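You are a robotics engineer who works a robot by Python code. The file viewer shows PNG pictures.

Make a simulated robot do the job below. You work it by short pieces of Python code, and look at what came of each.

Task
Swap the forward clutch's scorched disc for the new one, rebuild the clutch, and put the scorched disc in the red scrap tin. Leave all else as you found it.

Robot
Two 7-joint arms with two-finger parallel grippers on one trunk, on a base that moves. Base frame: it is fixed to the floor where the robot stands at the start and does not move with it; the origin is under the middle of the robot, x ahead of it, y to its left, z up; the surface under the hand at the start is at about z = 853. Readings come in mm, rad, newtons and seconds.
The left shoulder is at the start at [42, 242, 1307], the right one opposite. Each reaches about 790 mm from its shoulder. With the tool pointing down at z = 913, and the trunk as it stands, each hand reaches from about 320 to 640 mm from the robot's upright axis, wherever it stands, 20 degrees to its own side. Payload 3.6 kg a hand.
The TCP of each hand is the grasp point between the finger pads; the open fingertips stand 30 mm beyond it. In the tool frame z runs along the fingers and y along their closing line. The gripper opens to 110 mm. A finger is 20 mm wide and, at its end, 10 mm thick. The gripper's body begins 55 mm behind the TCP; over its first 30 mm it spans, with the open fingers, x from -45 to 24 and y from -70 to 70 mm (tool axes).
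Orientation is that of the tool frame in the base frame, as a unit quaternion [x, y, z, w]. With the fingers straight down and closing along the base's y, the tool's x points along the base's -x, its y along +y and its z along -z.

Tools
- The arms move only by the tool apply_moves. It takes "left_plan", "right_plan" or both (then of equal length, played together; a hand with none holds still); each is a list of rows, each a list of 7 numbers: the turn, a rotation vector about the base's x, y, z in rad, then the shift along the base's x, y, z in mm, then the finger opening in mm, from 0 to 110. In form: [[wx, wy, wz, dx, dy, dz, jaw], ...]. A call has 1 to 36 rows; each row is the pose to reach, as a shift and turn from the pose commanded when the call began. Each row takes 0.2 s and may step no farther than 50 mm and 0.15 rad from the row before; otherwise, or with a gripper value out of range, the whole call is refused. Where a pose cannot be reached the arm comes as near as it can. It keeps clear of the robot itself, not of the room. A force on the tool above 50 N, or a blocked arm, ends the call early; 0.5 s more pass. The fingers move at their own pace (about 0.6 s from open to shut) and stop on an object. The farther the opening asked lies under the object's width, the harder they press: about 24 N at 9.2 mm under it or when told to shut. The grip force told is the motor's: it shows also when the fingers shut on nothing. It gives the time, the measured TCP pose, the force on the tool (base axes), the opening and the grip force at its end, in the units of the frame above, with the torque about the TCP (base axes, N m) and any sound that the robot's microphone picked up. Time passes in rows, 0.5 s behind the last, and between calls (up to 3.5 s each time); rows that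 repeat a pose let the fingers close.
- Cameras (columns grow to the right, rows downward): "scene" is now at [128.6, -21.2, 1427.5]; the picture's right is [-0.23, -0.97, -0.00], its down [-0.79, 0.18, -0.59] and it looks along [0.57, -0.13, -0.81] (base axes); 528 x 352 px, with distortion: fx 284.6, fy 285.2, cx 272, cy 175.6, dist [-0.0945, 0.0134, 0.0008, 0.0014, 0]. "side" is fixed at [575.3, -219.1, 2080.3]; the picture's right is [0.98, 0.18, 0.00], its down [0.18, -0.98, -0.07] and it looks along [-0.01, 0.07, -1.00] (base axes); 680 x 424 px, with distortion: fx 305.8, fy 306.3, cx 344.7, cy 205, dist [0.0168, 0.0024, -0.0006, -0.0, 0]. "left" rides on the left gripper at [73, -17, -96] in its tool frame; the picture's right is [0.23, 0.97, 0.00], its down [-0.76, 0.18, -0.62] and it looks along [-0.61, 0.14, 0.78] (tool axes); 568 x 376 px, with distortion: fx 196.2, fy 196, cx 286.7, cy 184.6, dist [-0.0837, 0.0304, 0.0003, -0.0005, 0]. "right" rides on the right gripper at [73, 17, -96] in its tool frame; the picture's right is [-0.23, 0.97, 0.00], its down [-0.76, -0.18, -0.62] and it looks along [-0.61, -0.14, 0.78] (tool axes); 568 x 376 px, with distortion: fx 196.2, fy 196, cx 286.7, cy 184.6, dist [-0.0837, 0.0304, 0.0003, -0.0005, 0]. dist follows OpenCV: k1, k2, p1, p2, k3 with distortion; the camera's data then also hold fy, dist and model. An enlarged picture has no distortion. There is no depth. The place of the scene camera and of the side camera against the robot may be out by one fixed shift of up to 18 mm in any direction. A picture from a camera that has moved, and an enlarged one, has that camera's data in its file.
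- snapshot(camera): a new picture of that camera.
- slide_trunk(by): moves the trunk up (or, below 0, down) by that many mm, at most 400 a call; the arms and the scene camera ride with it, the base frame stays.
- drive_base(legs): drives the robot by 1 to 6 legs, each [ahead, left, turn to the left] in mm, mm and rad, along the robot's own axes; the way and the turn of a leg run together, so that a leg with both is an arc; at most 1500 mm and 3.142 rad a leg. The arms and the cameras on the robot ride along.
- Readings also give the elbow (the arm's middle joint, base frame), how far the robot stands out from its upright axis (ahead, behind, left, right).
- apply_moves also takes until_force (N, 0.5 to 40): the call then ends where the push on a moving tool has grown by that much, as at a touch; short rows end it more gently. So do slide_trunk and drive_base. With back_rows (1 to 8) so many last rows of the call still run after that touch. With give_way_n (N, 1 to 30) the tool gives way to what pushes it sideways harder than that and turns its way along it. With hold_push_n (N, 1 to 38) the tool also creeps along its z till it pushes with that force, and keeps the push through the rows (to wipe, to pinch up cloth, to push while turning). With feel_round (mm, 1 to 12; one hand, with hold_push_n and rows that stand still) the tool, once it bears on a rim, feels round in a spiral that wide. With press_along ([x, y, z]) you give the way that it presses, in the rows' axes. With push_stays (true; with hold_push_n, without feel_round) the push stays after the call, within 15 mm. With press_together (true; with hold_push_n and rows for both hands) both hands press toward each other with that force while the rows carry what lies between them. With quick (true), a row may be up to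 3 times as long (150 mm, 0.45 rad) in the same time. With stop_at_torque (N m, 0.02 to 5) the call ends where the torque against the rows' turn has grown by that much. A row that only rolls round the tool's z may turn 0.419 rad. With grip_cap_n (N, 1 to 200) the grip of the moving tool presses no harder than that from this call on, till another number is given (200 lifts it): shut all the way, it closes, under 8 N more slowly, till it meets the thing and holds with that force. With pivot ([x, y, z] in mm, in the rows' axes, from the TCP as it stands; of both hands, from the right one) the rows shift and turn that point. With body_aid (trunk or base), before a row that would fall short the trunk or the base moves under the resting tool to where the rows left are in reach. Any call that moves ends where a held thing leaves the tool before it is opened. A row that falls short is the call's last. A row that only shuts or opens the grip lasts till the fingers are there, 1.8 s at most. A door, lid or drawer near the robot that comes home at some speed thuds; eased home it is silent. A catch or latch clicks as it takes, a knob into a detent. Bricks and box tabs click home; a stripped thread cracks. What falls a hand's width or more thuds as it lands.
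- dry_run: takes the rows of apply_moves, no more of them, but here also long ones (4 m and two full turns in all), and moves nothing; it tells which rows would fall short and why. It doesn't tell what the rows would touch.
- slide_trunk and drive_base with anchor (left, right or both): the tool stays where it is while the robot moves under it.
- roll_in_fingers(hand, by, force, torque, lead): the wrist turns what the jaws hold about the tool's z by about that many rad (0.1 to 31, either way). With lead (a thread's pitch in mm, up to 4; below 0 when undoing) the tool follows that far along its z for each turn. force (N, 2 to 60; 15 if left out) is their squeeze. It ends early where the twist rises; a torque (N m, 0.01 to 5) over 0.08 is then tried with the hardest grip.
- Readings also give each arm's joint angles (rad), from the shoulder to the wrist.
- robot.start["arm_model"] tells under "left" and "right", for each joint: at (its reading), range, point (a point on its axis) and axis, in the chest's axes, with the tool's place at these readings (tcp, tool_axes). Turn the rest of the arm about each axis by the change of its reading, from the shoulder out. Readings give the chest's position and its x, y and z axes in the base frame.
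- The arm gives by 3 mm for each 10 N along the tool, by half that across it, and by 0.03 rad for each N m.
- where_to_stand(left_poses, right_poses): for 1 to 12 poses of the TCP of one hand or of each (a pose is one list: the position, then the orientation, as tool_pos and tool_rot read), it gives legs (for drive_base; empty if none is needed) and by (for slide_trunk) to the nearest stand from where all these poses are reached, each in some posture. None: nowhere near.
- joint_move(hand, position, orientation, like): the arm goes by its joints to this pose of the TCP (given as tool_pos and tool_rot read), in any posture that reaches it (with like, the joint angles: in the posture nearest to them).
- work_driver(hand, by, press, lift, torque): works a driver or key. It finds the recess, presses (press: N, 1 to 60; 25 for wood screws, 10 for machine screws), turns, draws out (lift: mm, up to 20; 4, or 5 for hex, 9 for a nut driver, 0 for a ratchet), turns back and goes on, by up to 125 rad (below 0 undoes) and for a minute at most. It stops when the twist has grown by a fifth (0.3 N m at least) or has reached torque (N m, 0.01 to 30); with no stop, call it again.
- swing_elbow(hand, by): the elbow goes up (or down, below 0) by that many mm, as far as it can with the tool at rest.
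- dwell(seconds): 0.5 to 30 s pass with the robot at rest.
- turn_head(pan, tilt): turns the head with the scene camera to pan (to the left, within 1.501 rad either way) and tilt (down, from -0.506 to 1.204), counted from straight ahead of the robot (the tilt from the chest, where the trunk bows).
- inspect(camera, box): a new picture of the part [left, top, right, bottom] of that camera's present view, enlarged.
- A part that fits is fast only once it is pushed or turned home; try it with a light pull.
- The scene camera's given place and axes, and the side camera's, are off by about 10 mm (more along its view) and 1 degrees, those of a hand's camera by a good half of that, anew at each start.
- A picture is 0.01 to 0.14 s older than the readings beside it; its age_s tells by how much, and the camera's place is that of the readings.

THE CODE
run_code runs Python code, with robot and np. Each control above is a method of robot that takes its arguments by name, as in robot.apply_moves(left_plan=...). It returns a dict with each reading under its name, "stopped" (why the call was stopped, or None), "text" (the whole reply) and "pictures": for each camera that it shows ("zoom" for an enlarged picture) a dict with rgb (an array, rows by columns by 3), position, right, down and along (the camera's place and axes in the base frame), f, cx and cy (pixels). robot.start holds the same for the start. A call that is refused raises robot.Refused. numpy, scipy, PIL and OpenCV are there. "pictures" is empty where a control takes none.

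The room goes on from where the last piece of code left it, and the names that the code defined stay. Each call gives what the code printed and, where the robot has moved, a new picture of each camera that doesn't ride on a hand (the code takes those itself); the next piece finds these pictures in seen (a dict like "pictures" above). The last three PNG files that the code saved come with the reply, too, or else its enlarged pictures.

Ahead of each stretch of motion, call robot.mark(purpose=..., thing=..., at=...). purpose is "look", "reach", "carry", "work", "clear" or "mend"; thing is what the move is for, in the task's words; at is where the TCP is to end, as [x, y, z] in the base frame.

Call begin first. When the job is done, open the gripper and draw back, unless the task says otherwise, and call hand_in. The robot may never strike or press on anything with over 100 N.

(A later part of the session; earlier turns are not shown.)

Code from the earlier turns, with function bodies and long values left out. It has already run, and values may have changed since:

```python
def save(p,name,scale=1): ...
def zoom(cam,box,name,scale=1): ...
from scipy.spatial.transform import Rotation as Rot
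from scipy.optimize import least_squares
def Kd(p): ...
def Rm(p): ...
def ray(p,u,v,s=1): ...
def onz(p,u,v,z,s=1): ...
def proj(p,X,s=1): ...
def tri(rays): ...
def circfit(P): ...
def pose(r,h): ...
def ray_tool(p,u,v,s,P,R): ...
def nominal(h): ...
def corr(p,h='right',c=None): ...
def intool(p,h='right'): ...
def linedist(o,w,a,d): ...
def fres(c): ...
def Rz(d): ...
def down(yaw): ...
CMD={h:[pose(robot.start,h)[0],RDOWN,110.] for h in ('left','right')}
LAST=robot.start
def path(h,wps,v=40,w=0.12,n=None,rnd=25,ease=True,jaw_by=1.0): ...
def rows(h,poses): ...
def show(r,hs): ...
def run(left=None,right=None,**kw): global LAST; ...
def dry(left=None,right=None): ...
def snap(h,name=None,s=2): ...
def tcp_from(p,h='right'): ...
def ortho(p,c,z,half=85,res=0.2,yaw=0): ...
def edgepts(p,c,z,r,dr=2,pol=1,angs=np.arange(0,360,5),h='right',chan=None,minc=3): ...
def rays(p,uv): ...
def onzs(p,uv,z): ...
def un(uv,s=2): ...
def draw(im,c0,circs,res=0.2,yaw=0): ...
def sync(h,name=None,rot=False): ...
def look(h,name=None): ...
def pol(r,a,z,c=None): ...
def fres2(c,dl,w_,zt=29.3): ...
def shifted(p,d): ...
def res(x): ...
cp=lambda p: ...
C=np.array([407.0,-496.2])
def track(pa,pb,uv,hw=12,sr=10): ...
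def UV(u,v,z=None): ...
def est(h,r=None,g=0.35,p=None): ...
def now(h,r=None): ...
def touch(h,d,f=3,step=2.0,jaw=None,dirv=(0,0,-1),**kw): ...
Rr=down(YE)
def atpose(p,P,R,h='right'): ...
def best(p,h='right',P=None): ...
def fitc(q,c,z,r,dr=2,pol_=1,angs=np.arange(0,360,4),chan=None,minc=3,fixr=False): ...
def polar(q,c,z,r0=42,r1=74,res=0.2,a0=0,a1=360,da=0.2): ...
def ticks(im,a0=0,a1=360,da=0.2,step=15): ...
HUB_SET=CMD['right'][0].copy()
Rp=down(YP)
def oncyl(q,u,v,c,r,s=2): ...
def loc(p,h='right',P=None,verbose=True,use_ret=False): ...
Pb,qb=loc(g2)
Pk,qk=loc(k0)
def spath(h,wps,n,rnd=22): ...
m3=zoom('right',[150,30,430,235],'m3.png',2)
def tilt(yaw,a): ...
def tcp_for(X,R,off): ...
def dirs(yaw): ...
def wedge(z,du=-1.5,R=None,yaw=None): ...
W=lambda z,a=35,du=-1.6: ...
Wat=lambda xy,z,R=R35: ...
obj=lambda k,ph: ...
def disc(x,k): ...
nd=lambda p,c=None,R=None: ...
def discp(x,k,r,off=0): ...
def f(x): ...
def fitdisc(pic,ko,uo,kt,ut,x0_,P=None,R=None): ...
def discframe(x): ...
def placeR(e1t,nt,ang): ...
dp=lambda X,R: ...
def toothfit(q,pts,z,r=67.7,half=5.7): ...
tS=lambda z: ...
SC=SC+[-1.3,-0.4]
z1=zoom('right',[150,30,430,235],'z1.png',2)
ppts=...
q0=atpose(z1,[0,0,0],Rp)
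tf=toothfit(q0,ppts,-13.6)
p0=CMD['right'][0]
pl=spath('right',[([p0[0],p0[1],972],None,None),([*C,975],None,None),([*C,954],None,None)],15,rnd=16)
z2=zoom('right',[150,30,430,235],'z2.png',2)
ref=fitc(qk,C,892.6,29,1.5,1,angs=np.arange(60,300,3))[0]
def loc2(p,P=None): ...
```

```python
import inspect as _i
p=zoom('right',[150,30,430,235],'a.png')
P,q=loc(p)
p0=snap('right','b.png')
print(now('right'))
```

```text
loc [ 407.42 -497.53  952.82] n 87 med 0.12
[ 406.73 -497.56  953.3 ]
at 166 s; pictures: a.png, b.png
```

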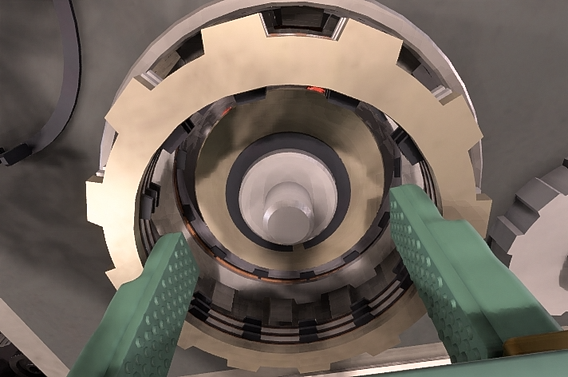

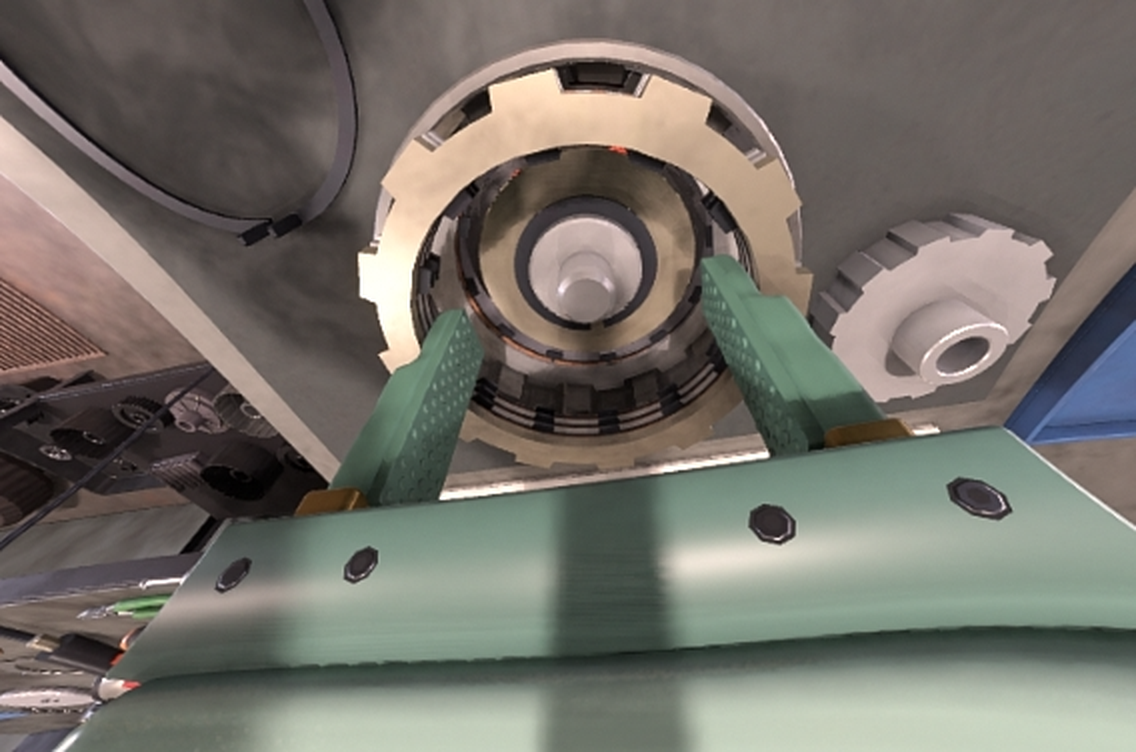

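```python
CMD['right'][0]=np.array([407.35,-497.7,952.85])
robot.mark(purpose='carry',thing='upper clutch plates and pressure plate',at=[406.9,-496.2,920.5])
pl=[(np.array([407.1,-496.8,952.0]),Rp,90.0),(np.array([406.9,-496.2,950.5]),Rp,90.0)]
for z in np.r_[np.arange(948,921,-2.5),921.3,920.3]:
    pl.append((np.array([406.9,-496.2,z]),Rp,90.0))
r=run(right=pl,until_force=4)
p=zoom('right',[150,30,430,235],'a.png')
P,q=loc(p)
print(now('right'))
```

```text
right t 168.2 pos [ 404.  -495.5  945.3] cmd [ 404.  -495.5  945.3] rot err [0. 0. 0.] F [-0.6, 0.2, -0.9] M [0.17, 0.11, 0.01] gap 77.1 0.2
stopped: stopped in row 7 (right hand): the force on the tool changed by as much as was asked; the commanded pose now lies on the row's line, as far along as the tool got ["right joints allow a turn about the tool's z of: [1.92, -4.014]", "stopped in row 7 (right hand): the force on the tool changed by as much as was asked; the commanded pose now lies on the row's line, as far along as the tool got"]
loc [ 406.11 -495.86  946.04] n 82 med 0.12
[ 405.56 -495.55  945.62]
at 169 s; pictures: scene, side, a.png
```

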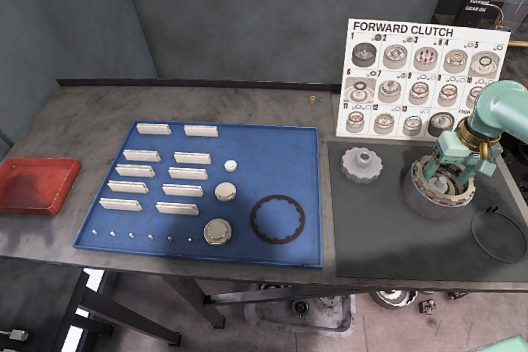

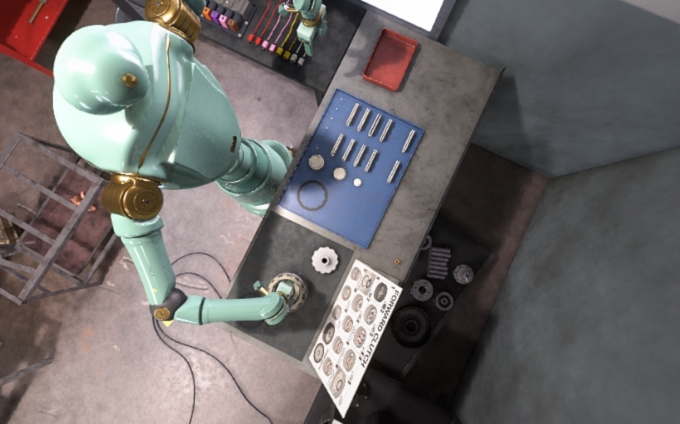

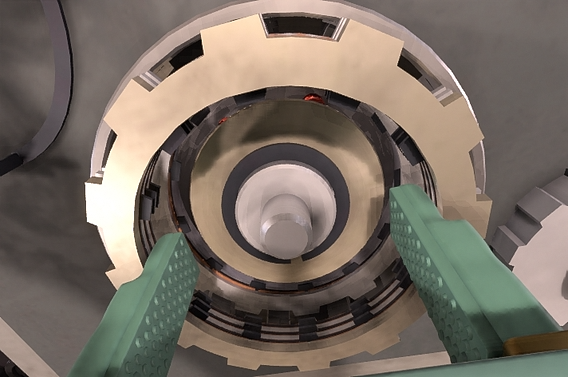

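```python
CMD['right']=[np.array([406.1,-495.85,945.8]),Rp,90.0]
T=np.array([407.2,-496.6])
pl=[(np.array([406.8,-496.3,947.0]),Rp,90.0),(np.r_[T,946.8],Rp,90.0),(np.r_[T,945.8],Rp,90.0)]
for z in np.r_[np.arange(944,921,-2.0),920.3]:
    pl.append((np.r_[T,z],Rp,90.0))
r=run(right=pl,until_force=7)
p=zoom('right',[150,30,430,235],'a.png')
P,q=loc(p)
print(now('right'))
```

```text
right t 174.4 pos [ 406.6 -496.5  922.8] cmd [ 407.2 -496.6  920.3] rot err [-0.02 -0.11  0.2 ] F [-0.5, 0.0, 0.0] M [-0.04, -0.26, -0.04] gap 77.1 0.1
stopped: None ["right joints allow a turn about the tool's z of: [2.094, -3.84]"]
loc [ 407.79 -496.27  921.6 ] n 92 med 0.13
[ 407.27 -496.21  921.66]
at 175 s; pictures: scene, side, a.png
```

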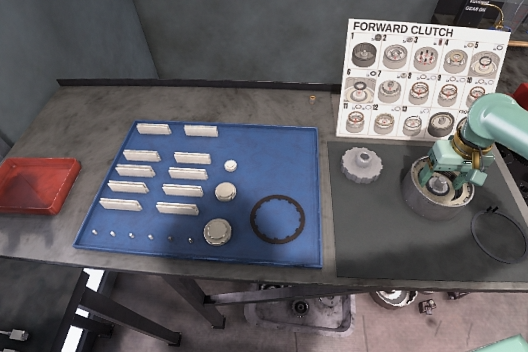

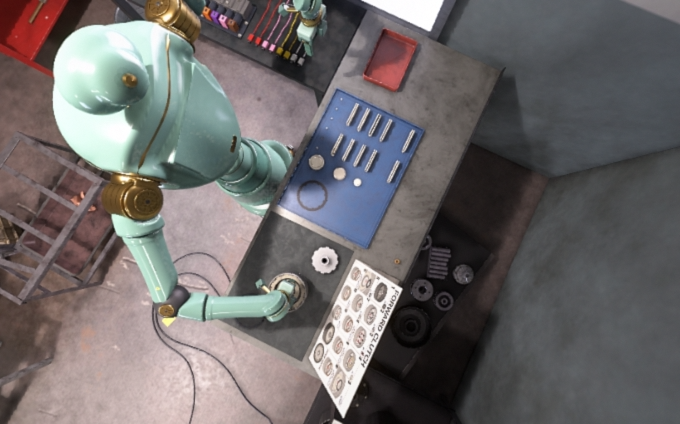

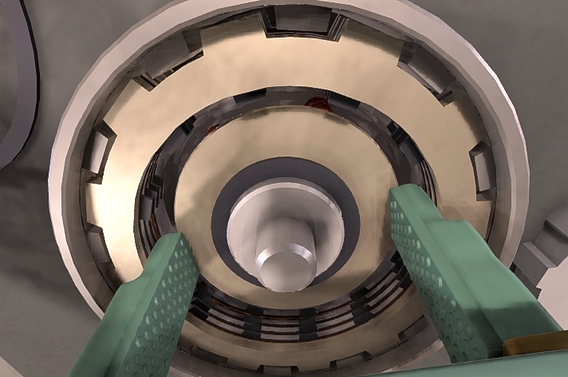

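```python
CMD['right']=[np.array([407.6,-496.3,921.3]),Rp,90.0]
robot.mark(purpose='clear',thing='upper clutch plates and pressure plate',at=[407.3,-496.3,965])
P0=CMD['right'][0].copy()
pl=[(P0+[-0.2,0,-0.4],Rp,76.0),(P0+[-0.3,0,-0.4],Rp,70.0),(P0+[-0.3,0,0],Rp,66.0),(P0+[-0.3,0,6],Rp,62.0),(P0+[-0.3,0,20],Rp,56.0),(P0+[-0.3,0,35],Rp,52.0),(P0+[-0.3,0,43],Rp,52.0)]
r=run(right=pl)
p=zoom('right',[150,30,430,235],'a.png',2)
P,q=loc(p)
print(now('right'))
im=ortho(q,C,907,half=80,res=0.2)
im=draw(im,C,[(C,67.7,(0,255,0)),(C,64,(255,0,0))])
save(im,'b.png')
```

```text
right t 177.7 pos [ 406.7 -495.7  963.3] cmd [ 407.3 -496.3  964.3] rot err [0.13 0.1  0.31] F [-0.4, 0.0, -0.5] M [-0.01, -0.03, -0.03] gap 52.5 0.1
stopped: None ["right joints allow a turn about the tool's z of: [1.92, -4.014]"]
loc [ 407.97 -497.    962.78] n 135 med 0.1
[ 407.4  -495.59  962.51]
at 178 s; pictures: scene, side, a.png, b.png
```

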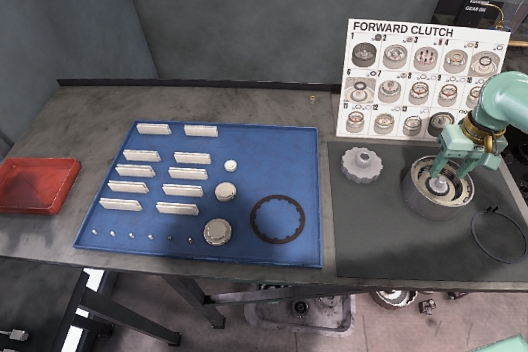

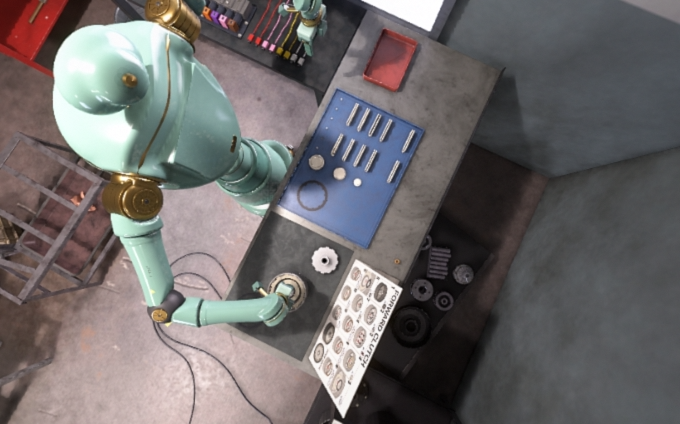

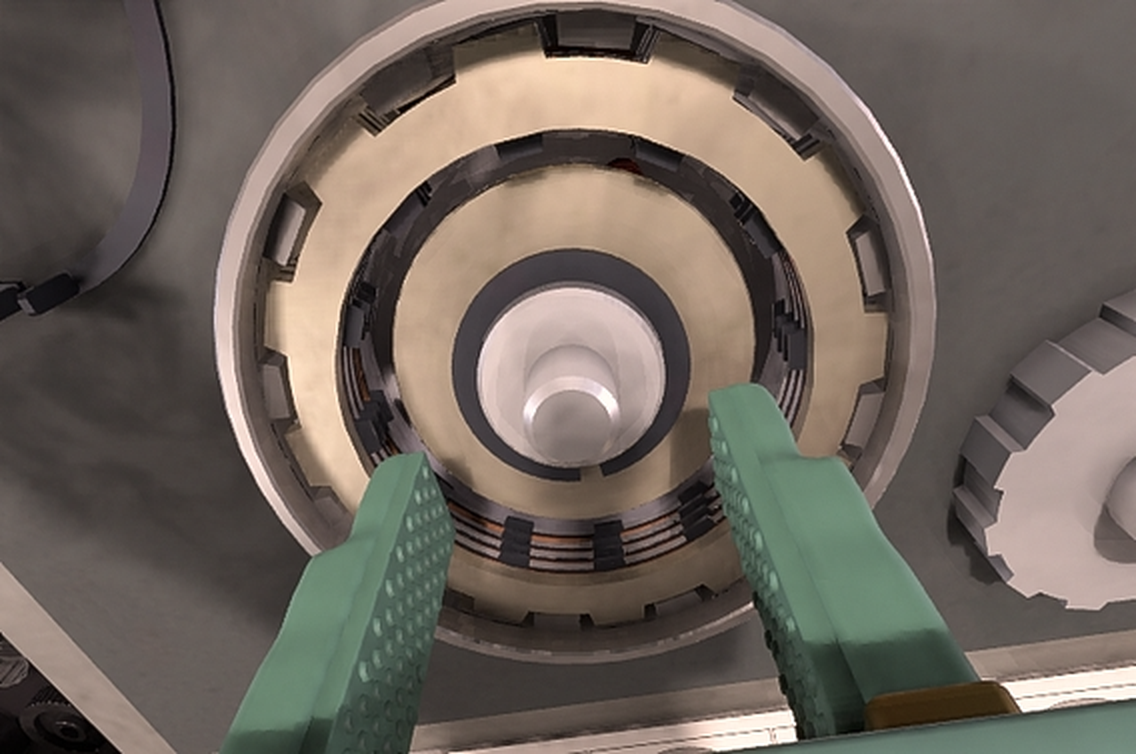

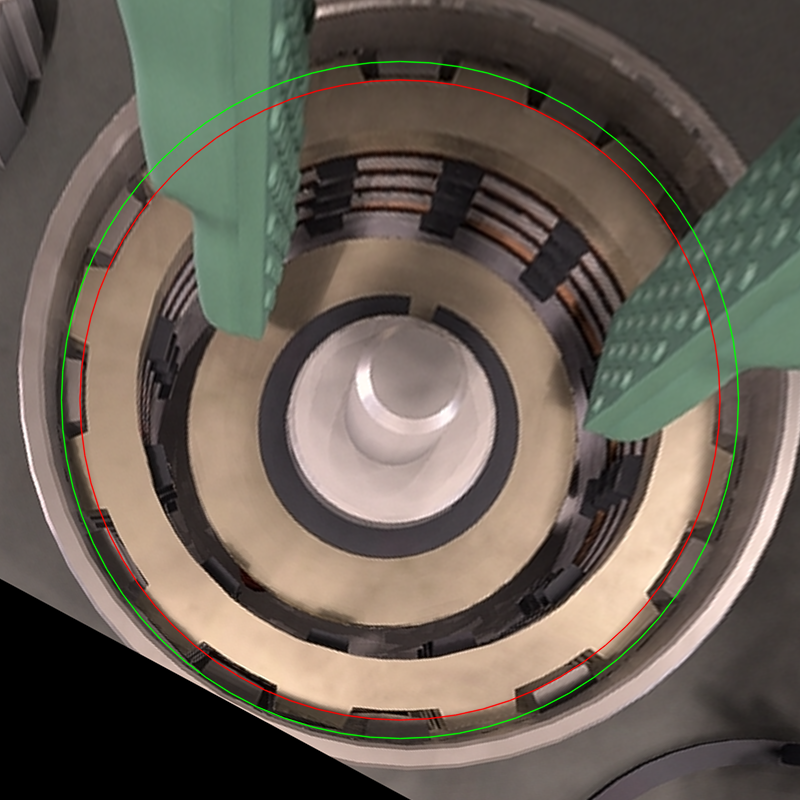

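```python
for z in (907,):
    print('P inner',fitc(q,C,z,51.5,dr=2,pol_=1,angs=np.arange(60,290,3)))
qstack=q
print(HUB_SET)
CMD['right'][0]=np.array([407.7,-496.6,963.0])
H=np.array(HUB_SET,float)
robot.mark(purpose='reach',thing='clutch hub',at=H.tolist())
pl=spath('right',[((H[0]-30,H[1]-36,966),Rr,52),((H[0],H[1],950),Rr,52),((H[0],H[1],H[2]+2.5),Rr,52)],11,rnd=16)
for x in pl: print(np.round(x[0],1))
r=run(right=pl)
p=zoom('right',[150,30,430,235],'a.png',2)
print(now('right'))
```

```text
P inner (array([ 407.82, -496.42,   52.71]), 76, 0.1)
[ 524.28 -358.01  909.01]
[ 412.8 -490.5  963.2]
[ 422.5 -479.1  963.5]
[ 436.  -463.1  964. ]
[ 452.  -444.1  964.5]
[ 470.  -422.7  965.2]
[ 488.6 -400.7  965.4]
[ 505.9 -380.   959.8]
[ 519.7 -363.5  950.2]
[ 524.3 -358.   934.4]
[ 524.3 -358.   919.5]
[ 524.3 -358.   911.5]
right t 180.5 pos [ 522.6 -357.5  912.6] cmd [ 524.28 -358.01  911.51] rot err [0.   0.   0.06] F [-0.2, 0.3, 0.4] M [-0.02, 0.01, -0.03] gap 52.5 0.1
stopped: None ["right joints allow a turn about the tool's z of: [1.92, -4.014]"]
[ 523.85 -357.46  912.43]
at 180 s; pictures: scene, side, a.png
```

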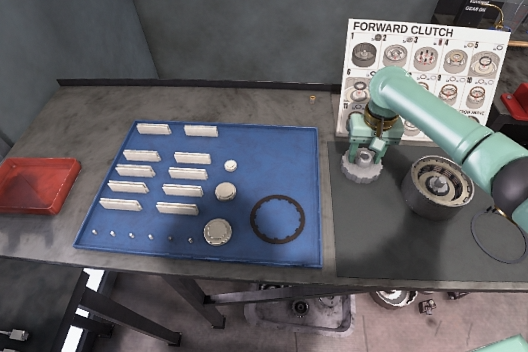

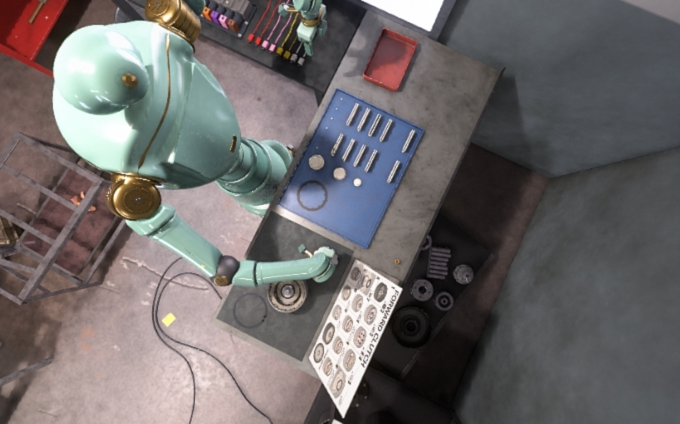

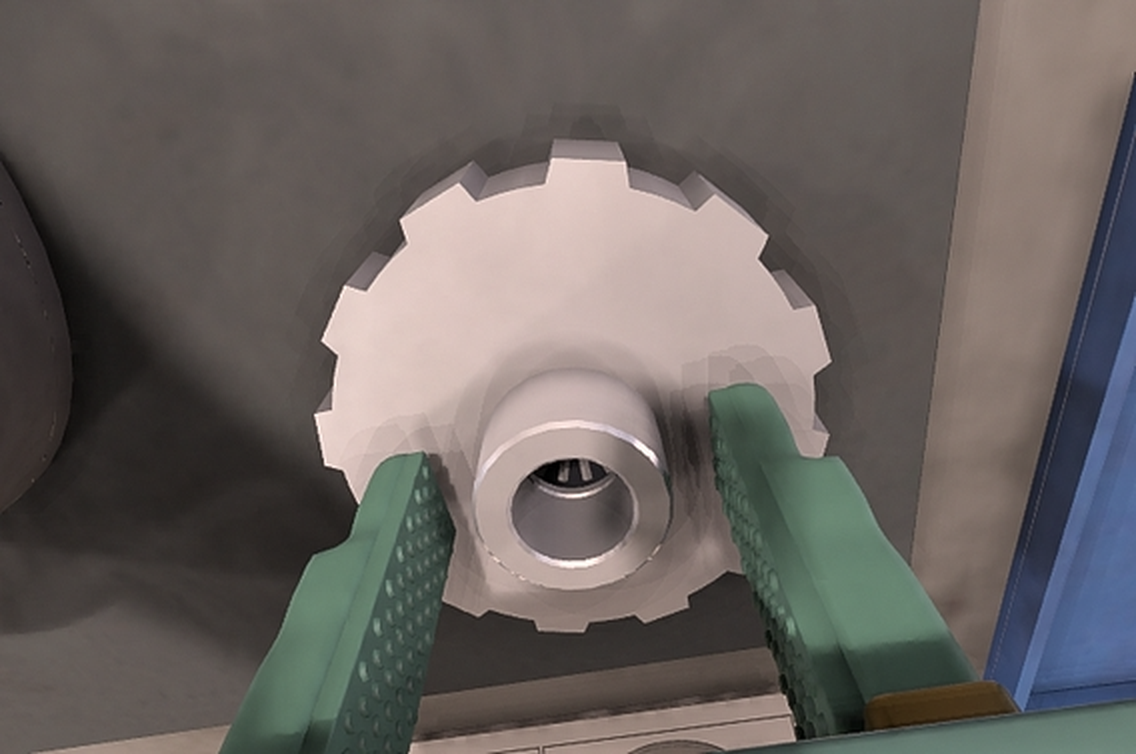

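```python
import os,glob
print(os.getcwd(), sorted(glob.glob('*.png')))
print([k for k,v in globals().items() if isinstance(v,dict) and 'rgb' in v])
ph=p
Pn=np.array([523.9,-357.5,912.2])
Rn=Rot.concatenate([tcp_from(ph)[1],pose(LAST,'right')[1]]).mean()
q=atpose(ph,Pn,Rn)
zt=876.2
im=ortho(q,H[:2],zt,half=60,res=0.15)
im=draw(im,H[:2],[(H[:2],48,(0,255,0)),(H[:2],52,(255,0,0))],res=0.15)
save(im,'b.png')
pz=zoom('right',[262,125,318,185],'c.png',1.5)
```

```text
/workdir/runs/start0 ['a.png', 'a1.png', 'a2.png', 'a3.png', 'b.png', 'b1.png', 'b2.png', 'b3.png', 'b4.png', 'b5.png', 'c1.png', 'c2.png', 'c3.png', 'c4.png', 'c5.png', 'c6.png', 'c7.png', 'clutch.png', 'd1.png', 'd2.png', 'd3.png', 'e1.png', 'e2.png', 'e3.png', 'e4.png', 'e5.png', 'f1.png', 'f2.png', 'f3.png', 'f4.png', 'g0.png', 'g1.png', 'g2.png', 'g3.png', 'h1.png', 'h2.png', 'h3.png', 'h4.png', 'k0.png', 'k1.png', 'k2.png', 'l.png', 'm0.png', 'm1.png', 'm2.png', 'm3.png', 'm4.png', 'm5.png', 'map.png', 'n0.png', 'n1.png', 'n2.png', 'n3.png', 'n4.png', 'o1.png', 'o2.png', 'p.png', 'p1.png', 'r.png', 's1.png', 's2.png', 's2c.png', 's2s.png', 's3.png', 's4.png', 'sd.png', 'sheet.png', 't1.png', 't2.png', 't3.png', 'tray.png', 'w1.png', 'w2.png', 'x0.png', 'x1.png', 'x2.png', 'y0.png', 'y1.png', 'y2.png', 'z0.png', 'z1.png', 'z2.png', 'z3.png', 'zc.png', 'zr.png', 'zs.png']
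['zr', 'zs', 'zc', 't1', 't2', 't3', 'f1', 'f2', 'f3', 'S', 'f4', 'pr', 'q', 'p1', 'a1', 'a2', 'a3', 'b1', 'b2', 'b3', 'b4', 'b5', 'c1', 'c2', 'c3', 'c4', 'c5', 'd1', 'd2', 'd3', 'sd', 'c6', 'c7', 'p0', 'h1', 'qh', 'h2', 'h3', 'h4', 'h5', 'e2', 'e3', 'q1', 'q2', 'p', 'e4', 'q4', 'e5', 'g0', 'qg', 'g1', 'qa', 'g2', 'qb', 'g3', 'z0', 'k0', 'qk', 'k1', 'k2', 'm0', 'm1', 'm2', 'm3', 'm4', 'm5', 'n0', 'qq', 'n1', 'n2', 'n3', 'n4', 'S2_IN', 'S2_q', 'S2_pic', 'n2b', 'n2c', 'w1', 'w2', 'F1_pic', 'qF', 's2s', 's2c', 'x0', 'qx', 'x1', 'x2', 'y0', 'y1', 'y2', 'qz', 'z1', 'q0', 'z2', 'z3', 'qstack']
at 180 s; pictures: b.png, c.png
```

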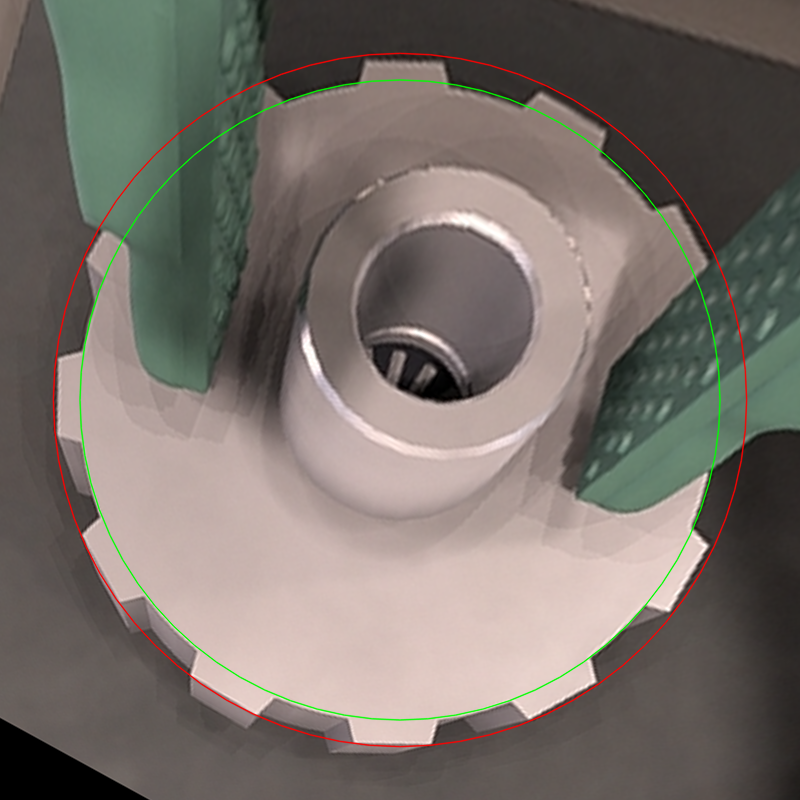

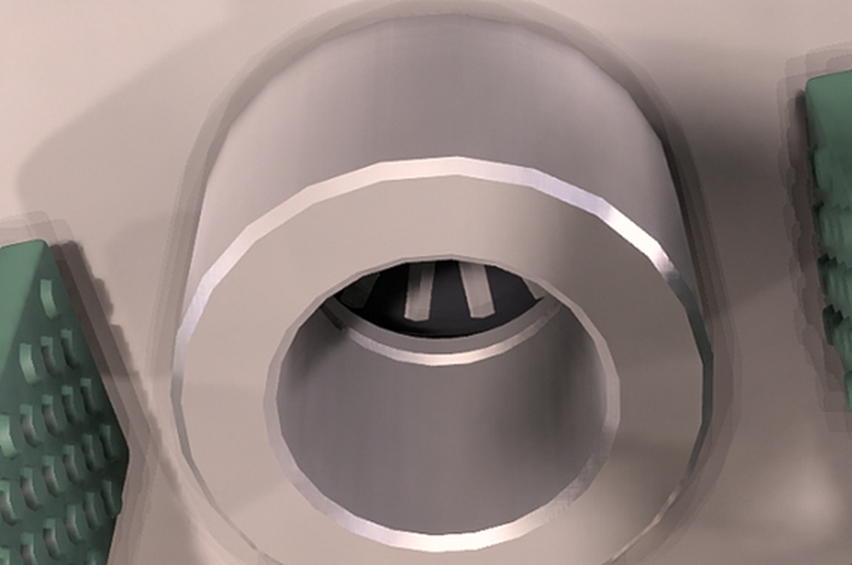

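View /workdir/runs/start0/h3.png

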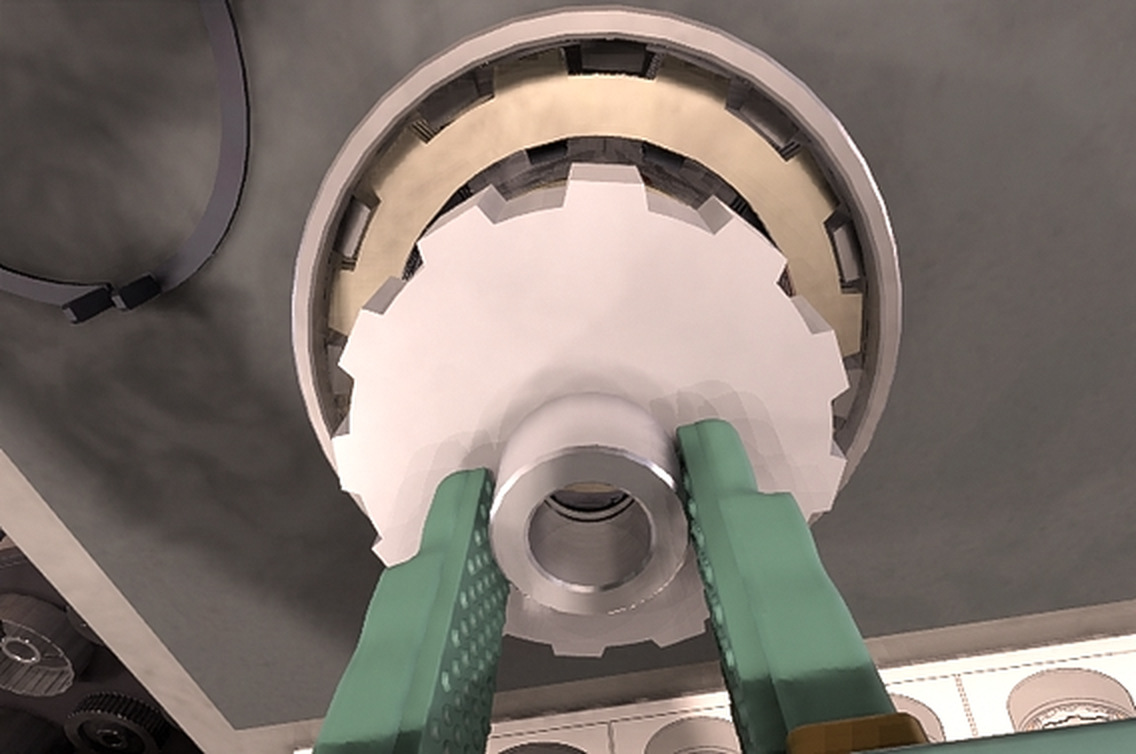

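View /workdir/runs/start0/h4.png

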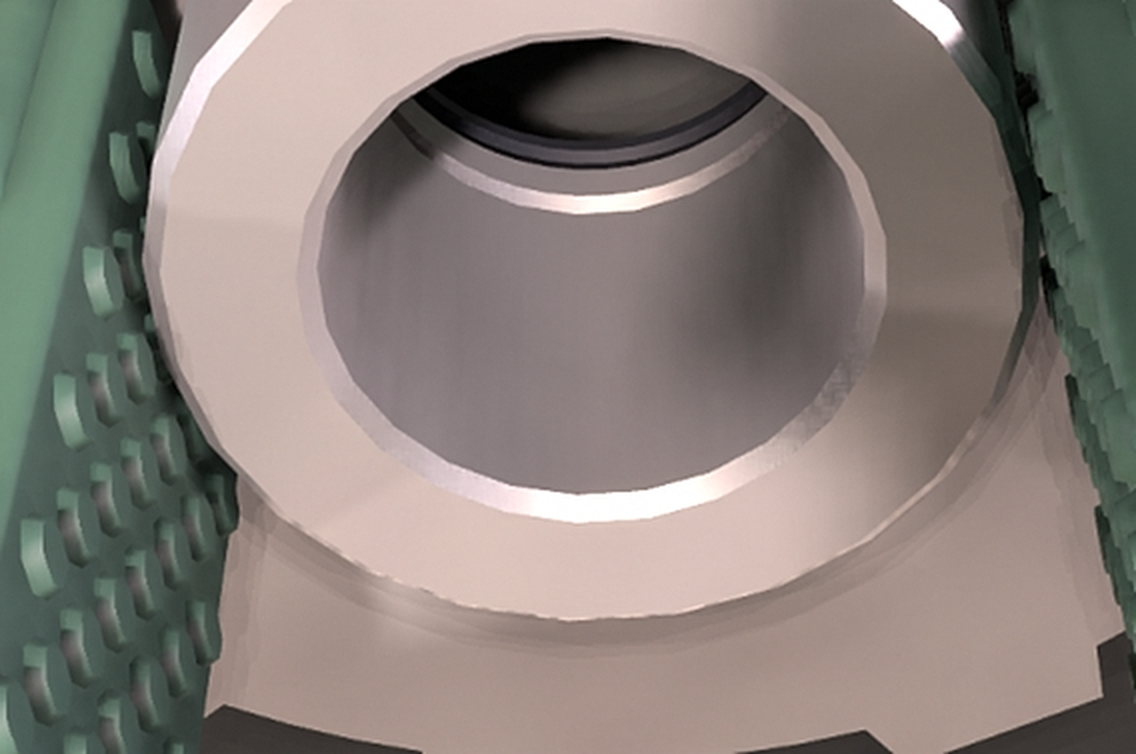

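View /workdir/runs/start0/h2.png

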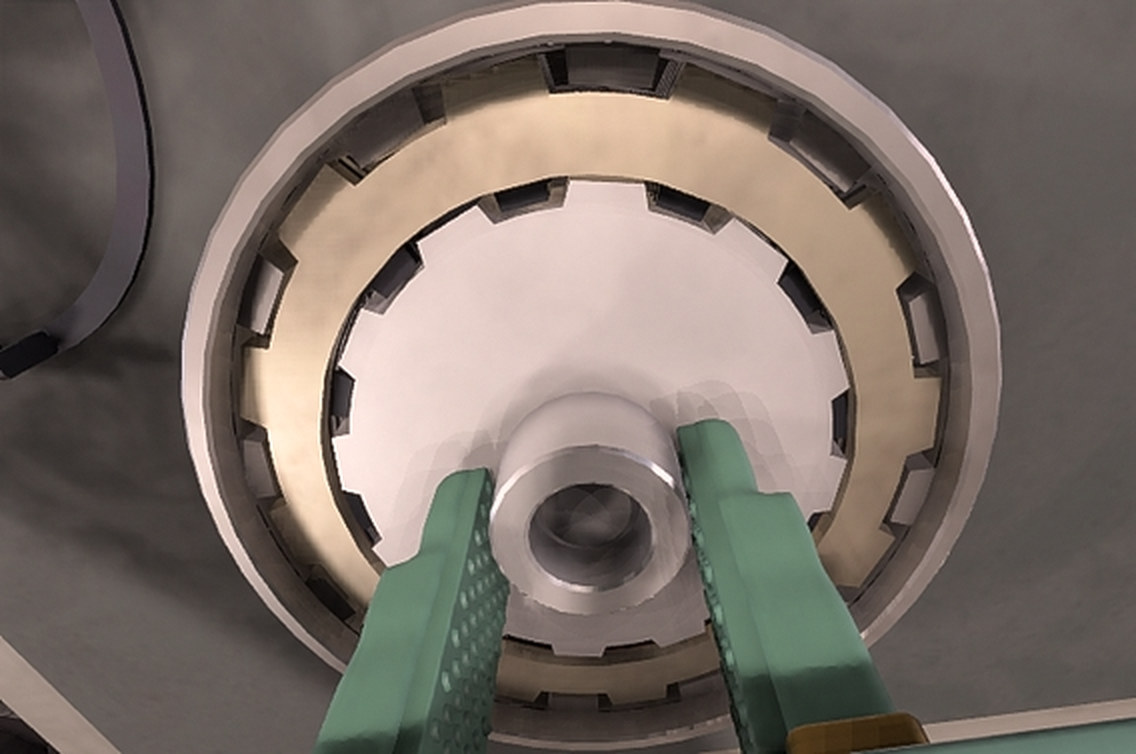

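View /workdir/runs/start0/sheet.png

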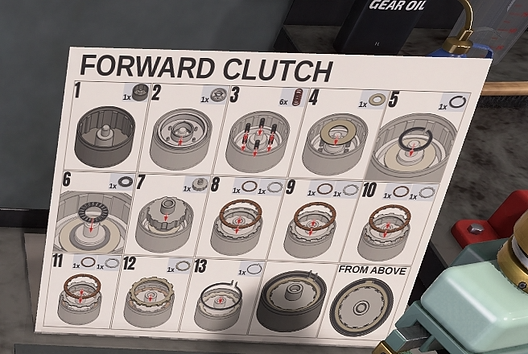

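```python
sp=seen['side']
im=ortho(sp,np.array([430,-420.]),853,half=300,res=0.75)
cand=np.array([H[0],H[1]])-105*np.array([np.cos(np.radians(-20)),np.sin(np.radians(-20))])
print(cand)
im=draw(im,np.array([430,-420.]),[(cand,52,(0,255,0)),(H[:2],52,(255,0,0)),(C,72.5,(255,255,0))],res=0.75)
save(im,'b.png')
print(fitc(q,H[:2],876.2,47.7,dr=1.5,pol_=-1,angs=np.array([a+d for a in np.arange(104.4,260,30) for d in (-4,-2,0,2,4)]+[a+d for a in (-45.6,-15.6,14.4) for d in (-4,-2,0,2,4)])))
print(fitc(q,H[:2],898.0,11.2,dr=1.5,pol_=1))
```

```text
[ 425.61 -322.1 ]
(array([ 523.88, -357.71,   47.91]), 45, 0.07)
(array([ 524.2 , -358.22,   10.97]), 90, 0.04)
at 180 s; pictures: b.png
```

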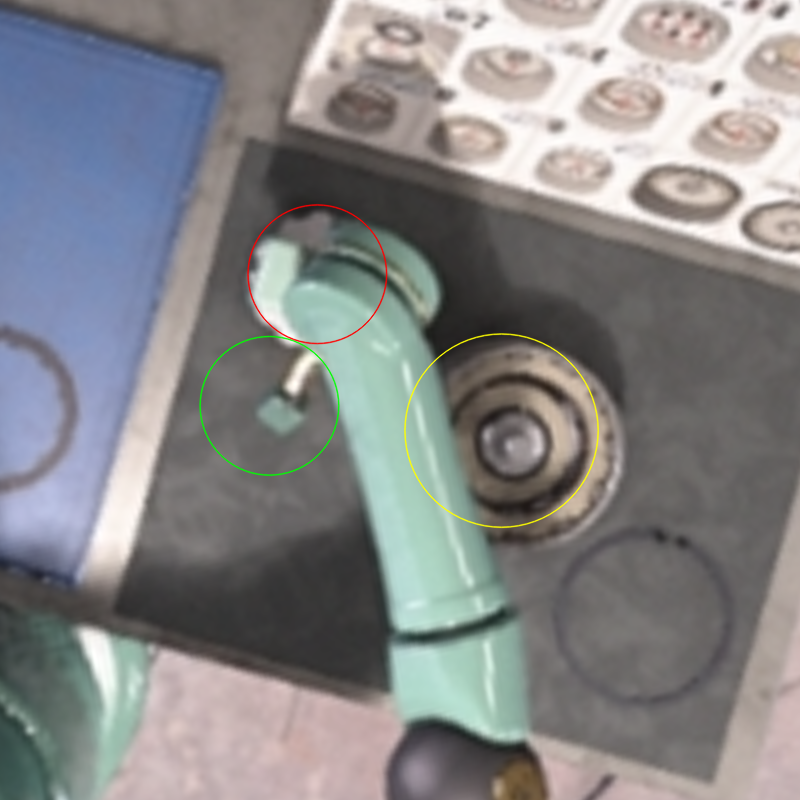

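```python
CMD['right']=[Pn.copy(),Rr,52.0]
G=np.array([524.05,-357.95,909.0])
robot.mark(purpose='reach',thing='clutch hub',at=G.tolist())
r=run(right=[(G+[0,0,1],Rr,46.),(G,Rr,40.),(G,Rr,0.),(G,Rr,0.)])
pz=zoom('right',[150,30,430,235],'a.png',1.5)
```

```text
right t 181.7 pos [ 523.8 -357.8  909.1] cmd [ 524.05 -357.95  909.  ] rot err [0.02 0.11 0.06] F [1.5, -2.5, 1.3] M [-0.05, -0.01, -0.04] gap 35.5 24.6
stopped: None ["right joints allow a turn about the tool's z of: [1.92, -4.014]"]
at 182 s; pictures: scene, side, a.png
```

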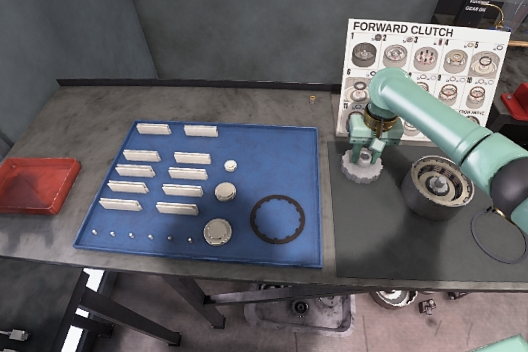

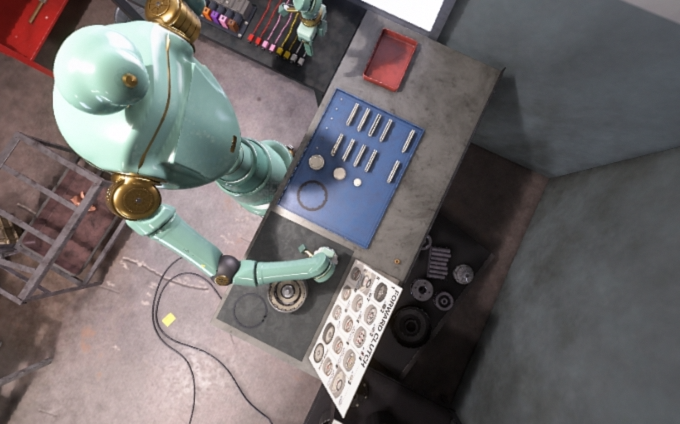

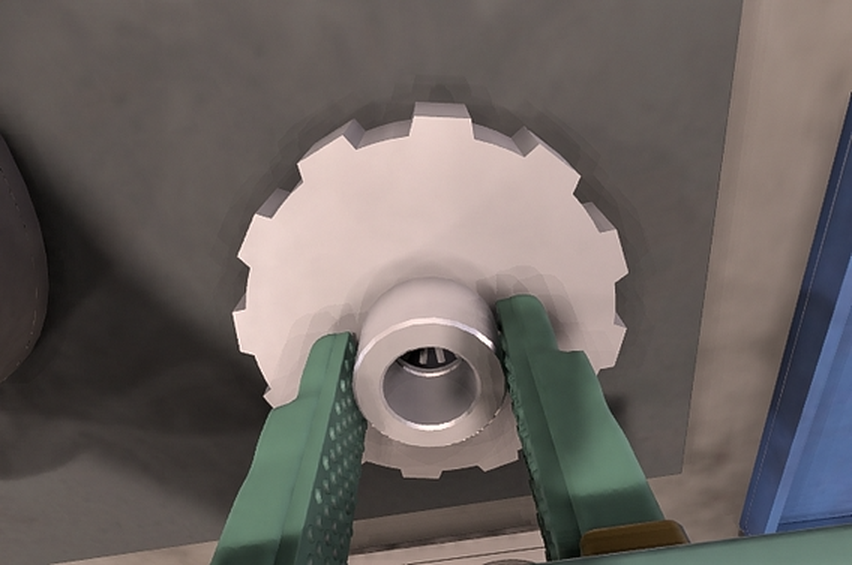

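```python
assert 33<LAST['right_opening']<38 if 'right_opening' in LAST else True
HB=np.array([423.0,-329.5,909.0])
robot.mark(purpose='mend',thing='clutch hub, lifted off the thrust bearing that dropped from it',at=HB.tolist())
pl=spath('right',[(G+[0,0,26],Rr,0),(HB+[0,0,26],Rr,0),(HB+[0,0,5],Rr,0)],10,rnd=12)
for x in pl: print(np.round(x[0],1))
r=run(right=pl)
pz=zoom('right',[150,30,430,235],'a.png',1.5)
pb=snap('right','b.png')
print(now('right'))
```

```text
[ 524.1 -357.9  916. ]
[ 523.5 -357.8  926.4]
[ 515.1 -355.4  934.7]
[ 496.1 -350.1  935. ]
[ 475.9 -344.4  935. ]
[ 455.7 -338.7  935. ]
[ 436.5 -333.3  935. ]
[ 424.9 -330.   930. ]
[ 423.  -329.5  921. ]
[ 423.  -329.5  914. ]
right t 184.1 pos [ 422.7 -329.1  915.5] cmd [ 423.  -329.5  914. ] rot err [-0.1   0.13 -0.07] F [0.1, 0.5, -6.3] M [0.04, -0.03, -0.01] gap 35.5 23.7
stopped: None ["right joints allow a turn about the tool's z of: [1.571, -4.363]"]
[ 423.2  -329.23  914.85]
at 184 s; pictures: scene, side, a.png, b.png
```

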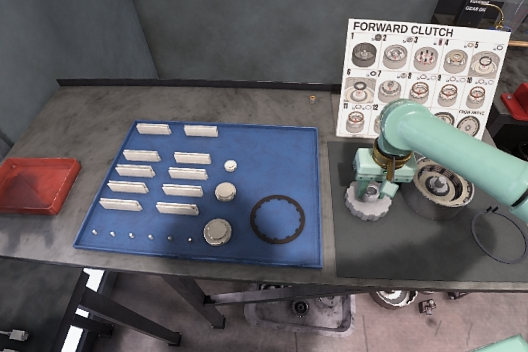

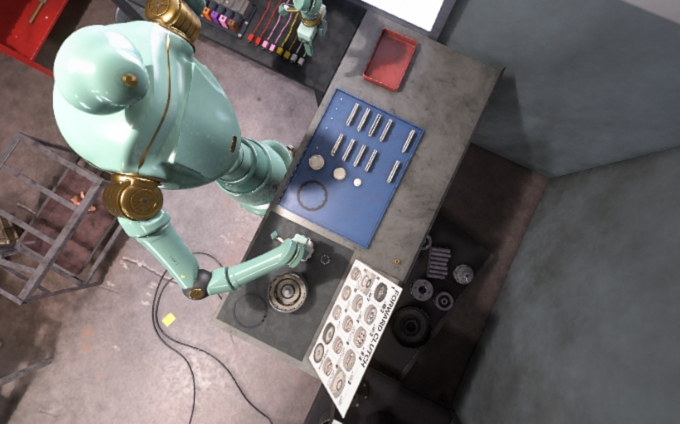

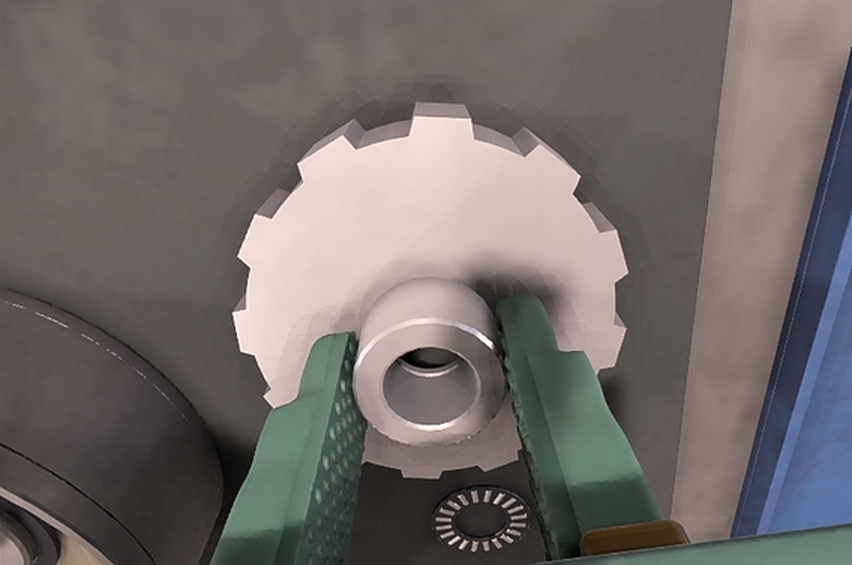

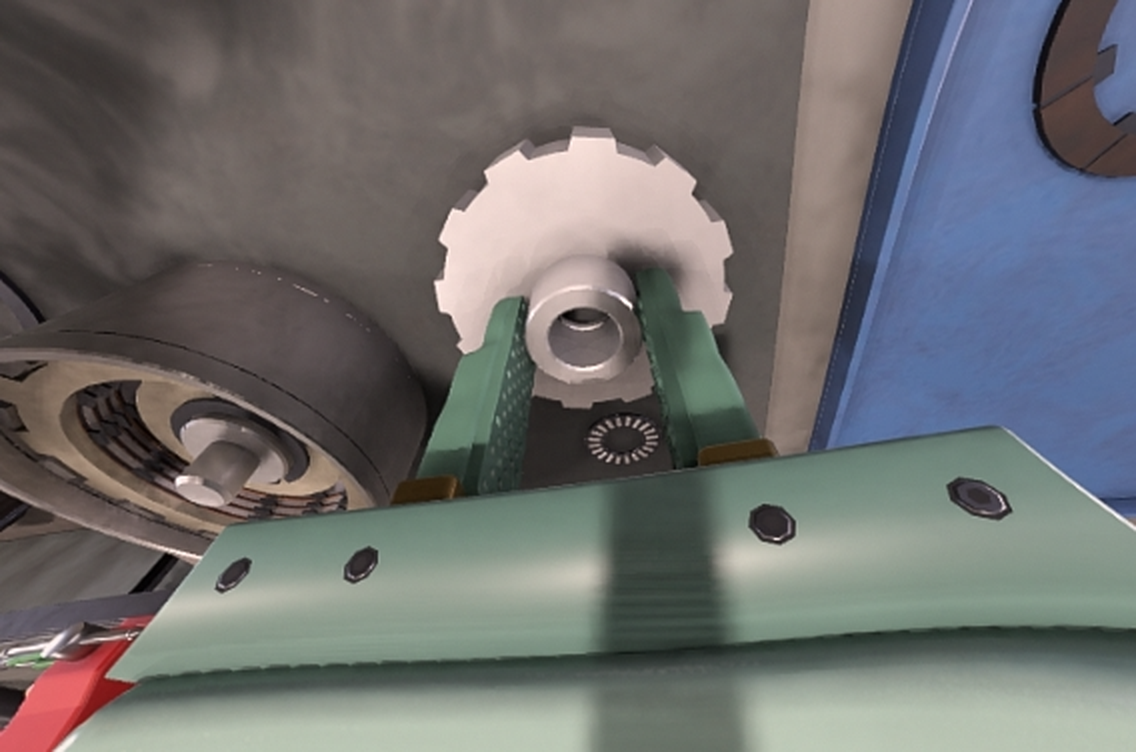

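```python
pz=zoom('right',[283,195,337,235],'a.png',1.5)
Pn=np.array([423.1,-329.3,914.6]); Rn=Rot.concatenate([tcp_from(pz)[1],pose(LAST,'right')[1]]).mean()
qb=atpose(pz,Pn,Rn)
im=ortho(qb,H[:2],856,half=35,res=0.1)
im=draw(im,H[:2],[(H[:2],20,(0,255,0)),(H[:2],11,(255,0,0))],res=0.1)
save(im,'b.png')
CMD['right'][0]=Pn.copy()
robot.mark(purpose='mend',thing='clutch hub, set aside to reach the thrust bearing',at=HB.tolist())
r=touch('right',8,f=4,step=2)
print(now('right'))
```

```text
right t 185.7 pos [ 422.9 -328.9  910.3] cmd [ 422.9 -328.9  910.3] rot err [0. 0. 0.] F [-0.3, -0.4, -4.9] M [0.03, -0.05, -0.01] gap 35.5 23.9
stopped: stopped in row 4 (right hand): the force on the tool changed by as much as was asked; the commanded pose now lies on the row's line, as far along as the tool got ["right joints allow a turn about the tool's z of: [1.571, -4.363]", "stopped in row 4 (right hand): the force on the tool changed by as much as was asked; the commanded pose now lies on the row's line, as far along as the tool got"]
touch at [ 423.51 -329.    908.89]
[ 423.51 -329.    908.89]
at 186 s; pictures: scene, side, a.png, b.png
```

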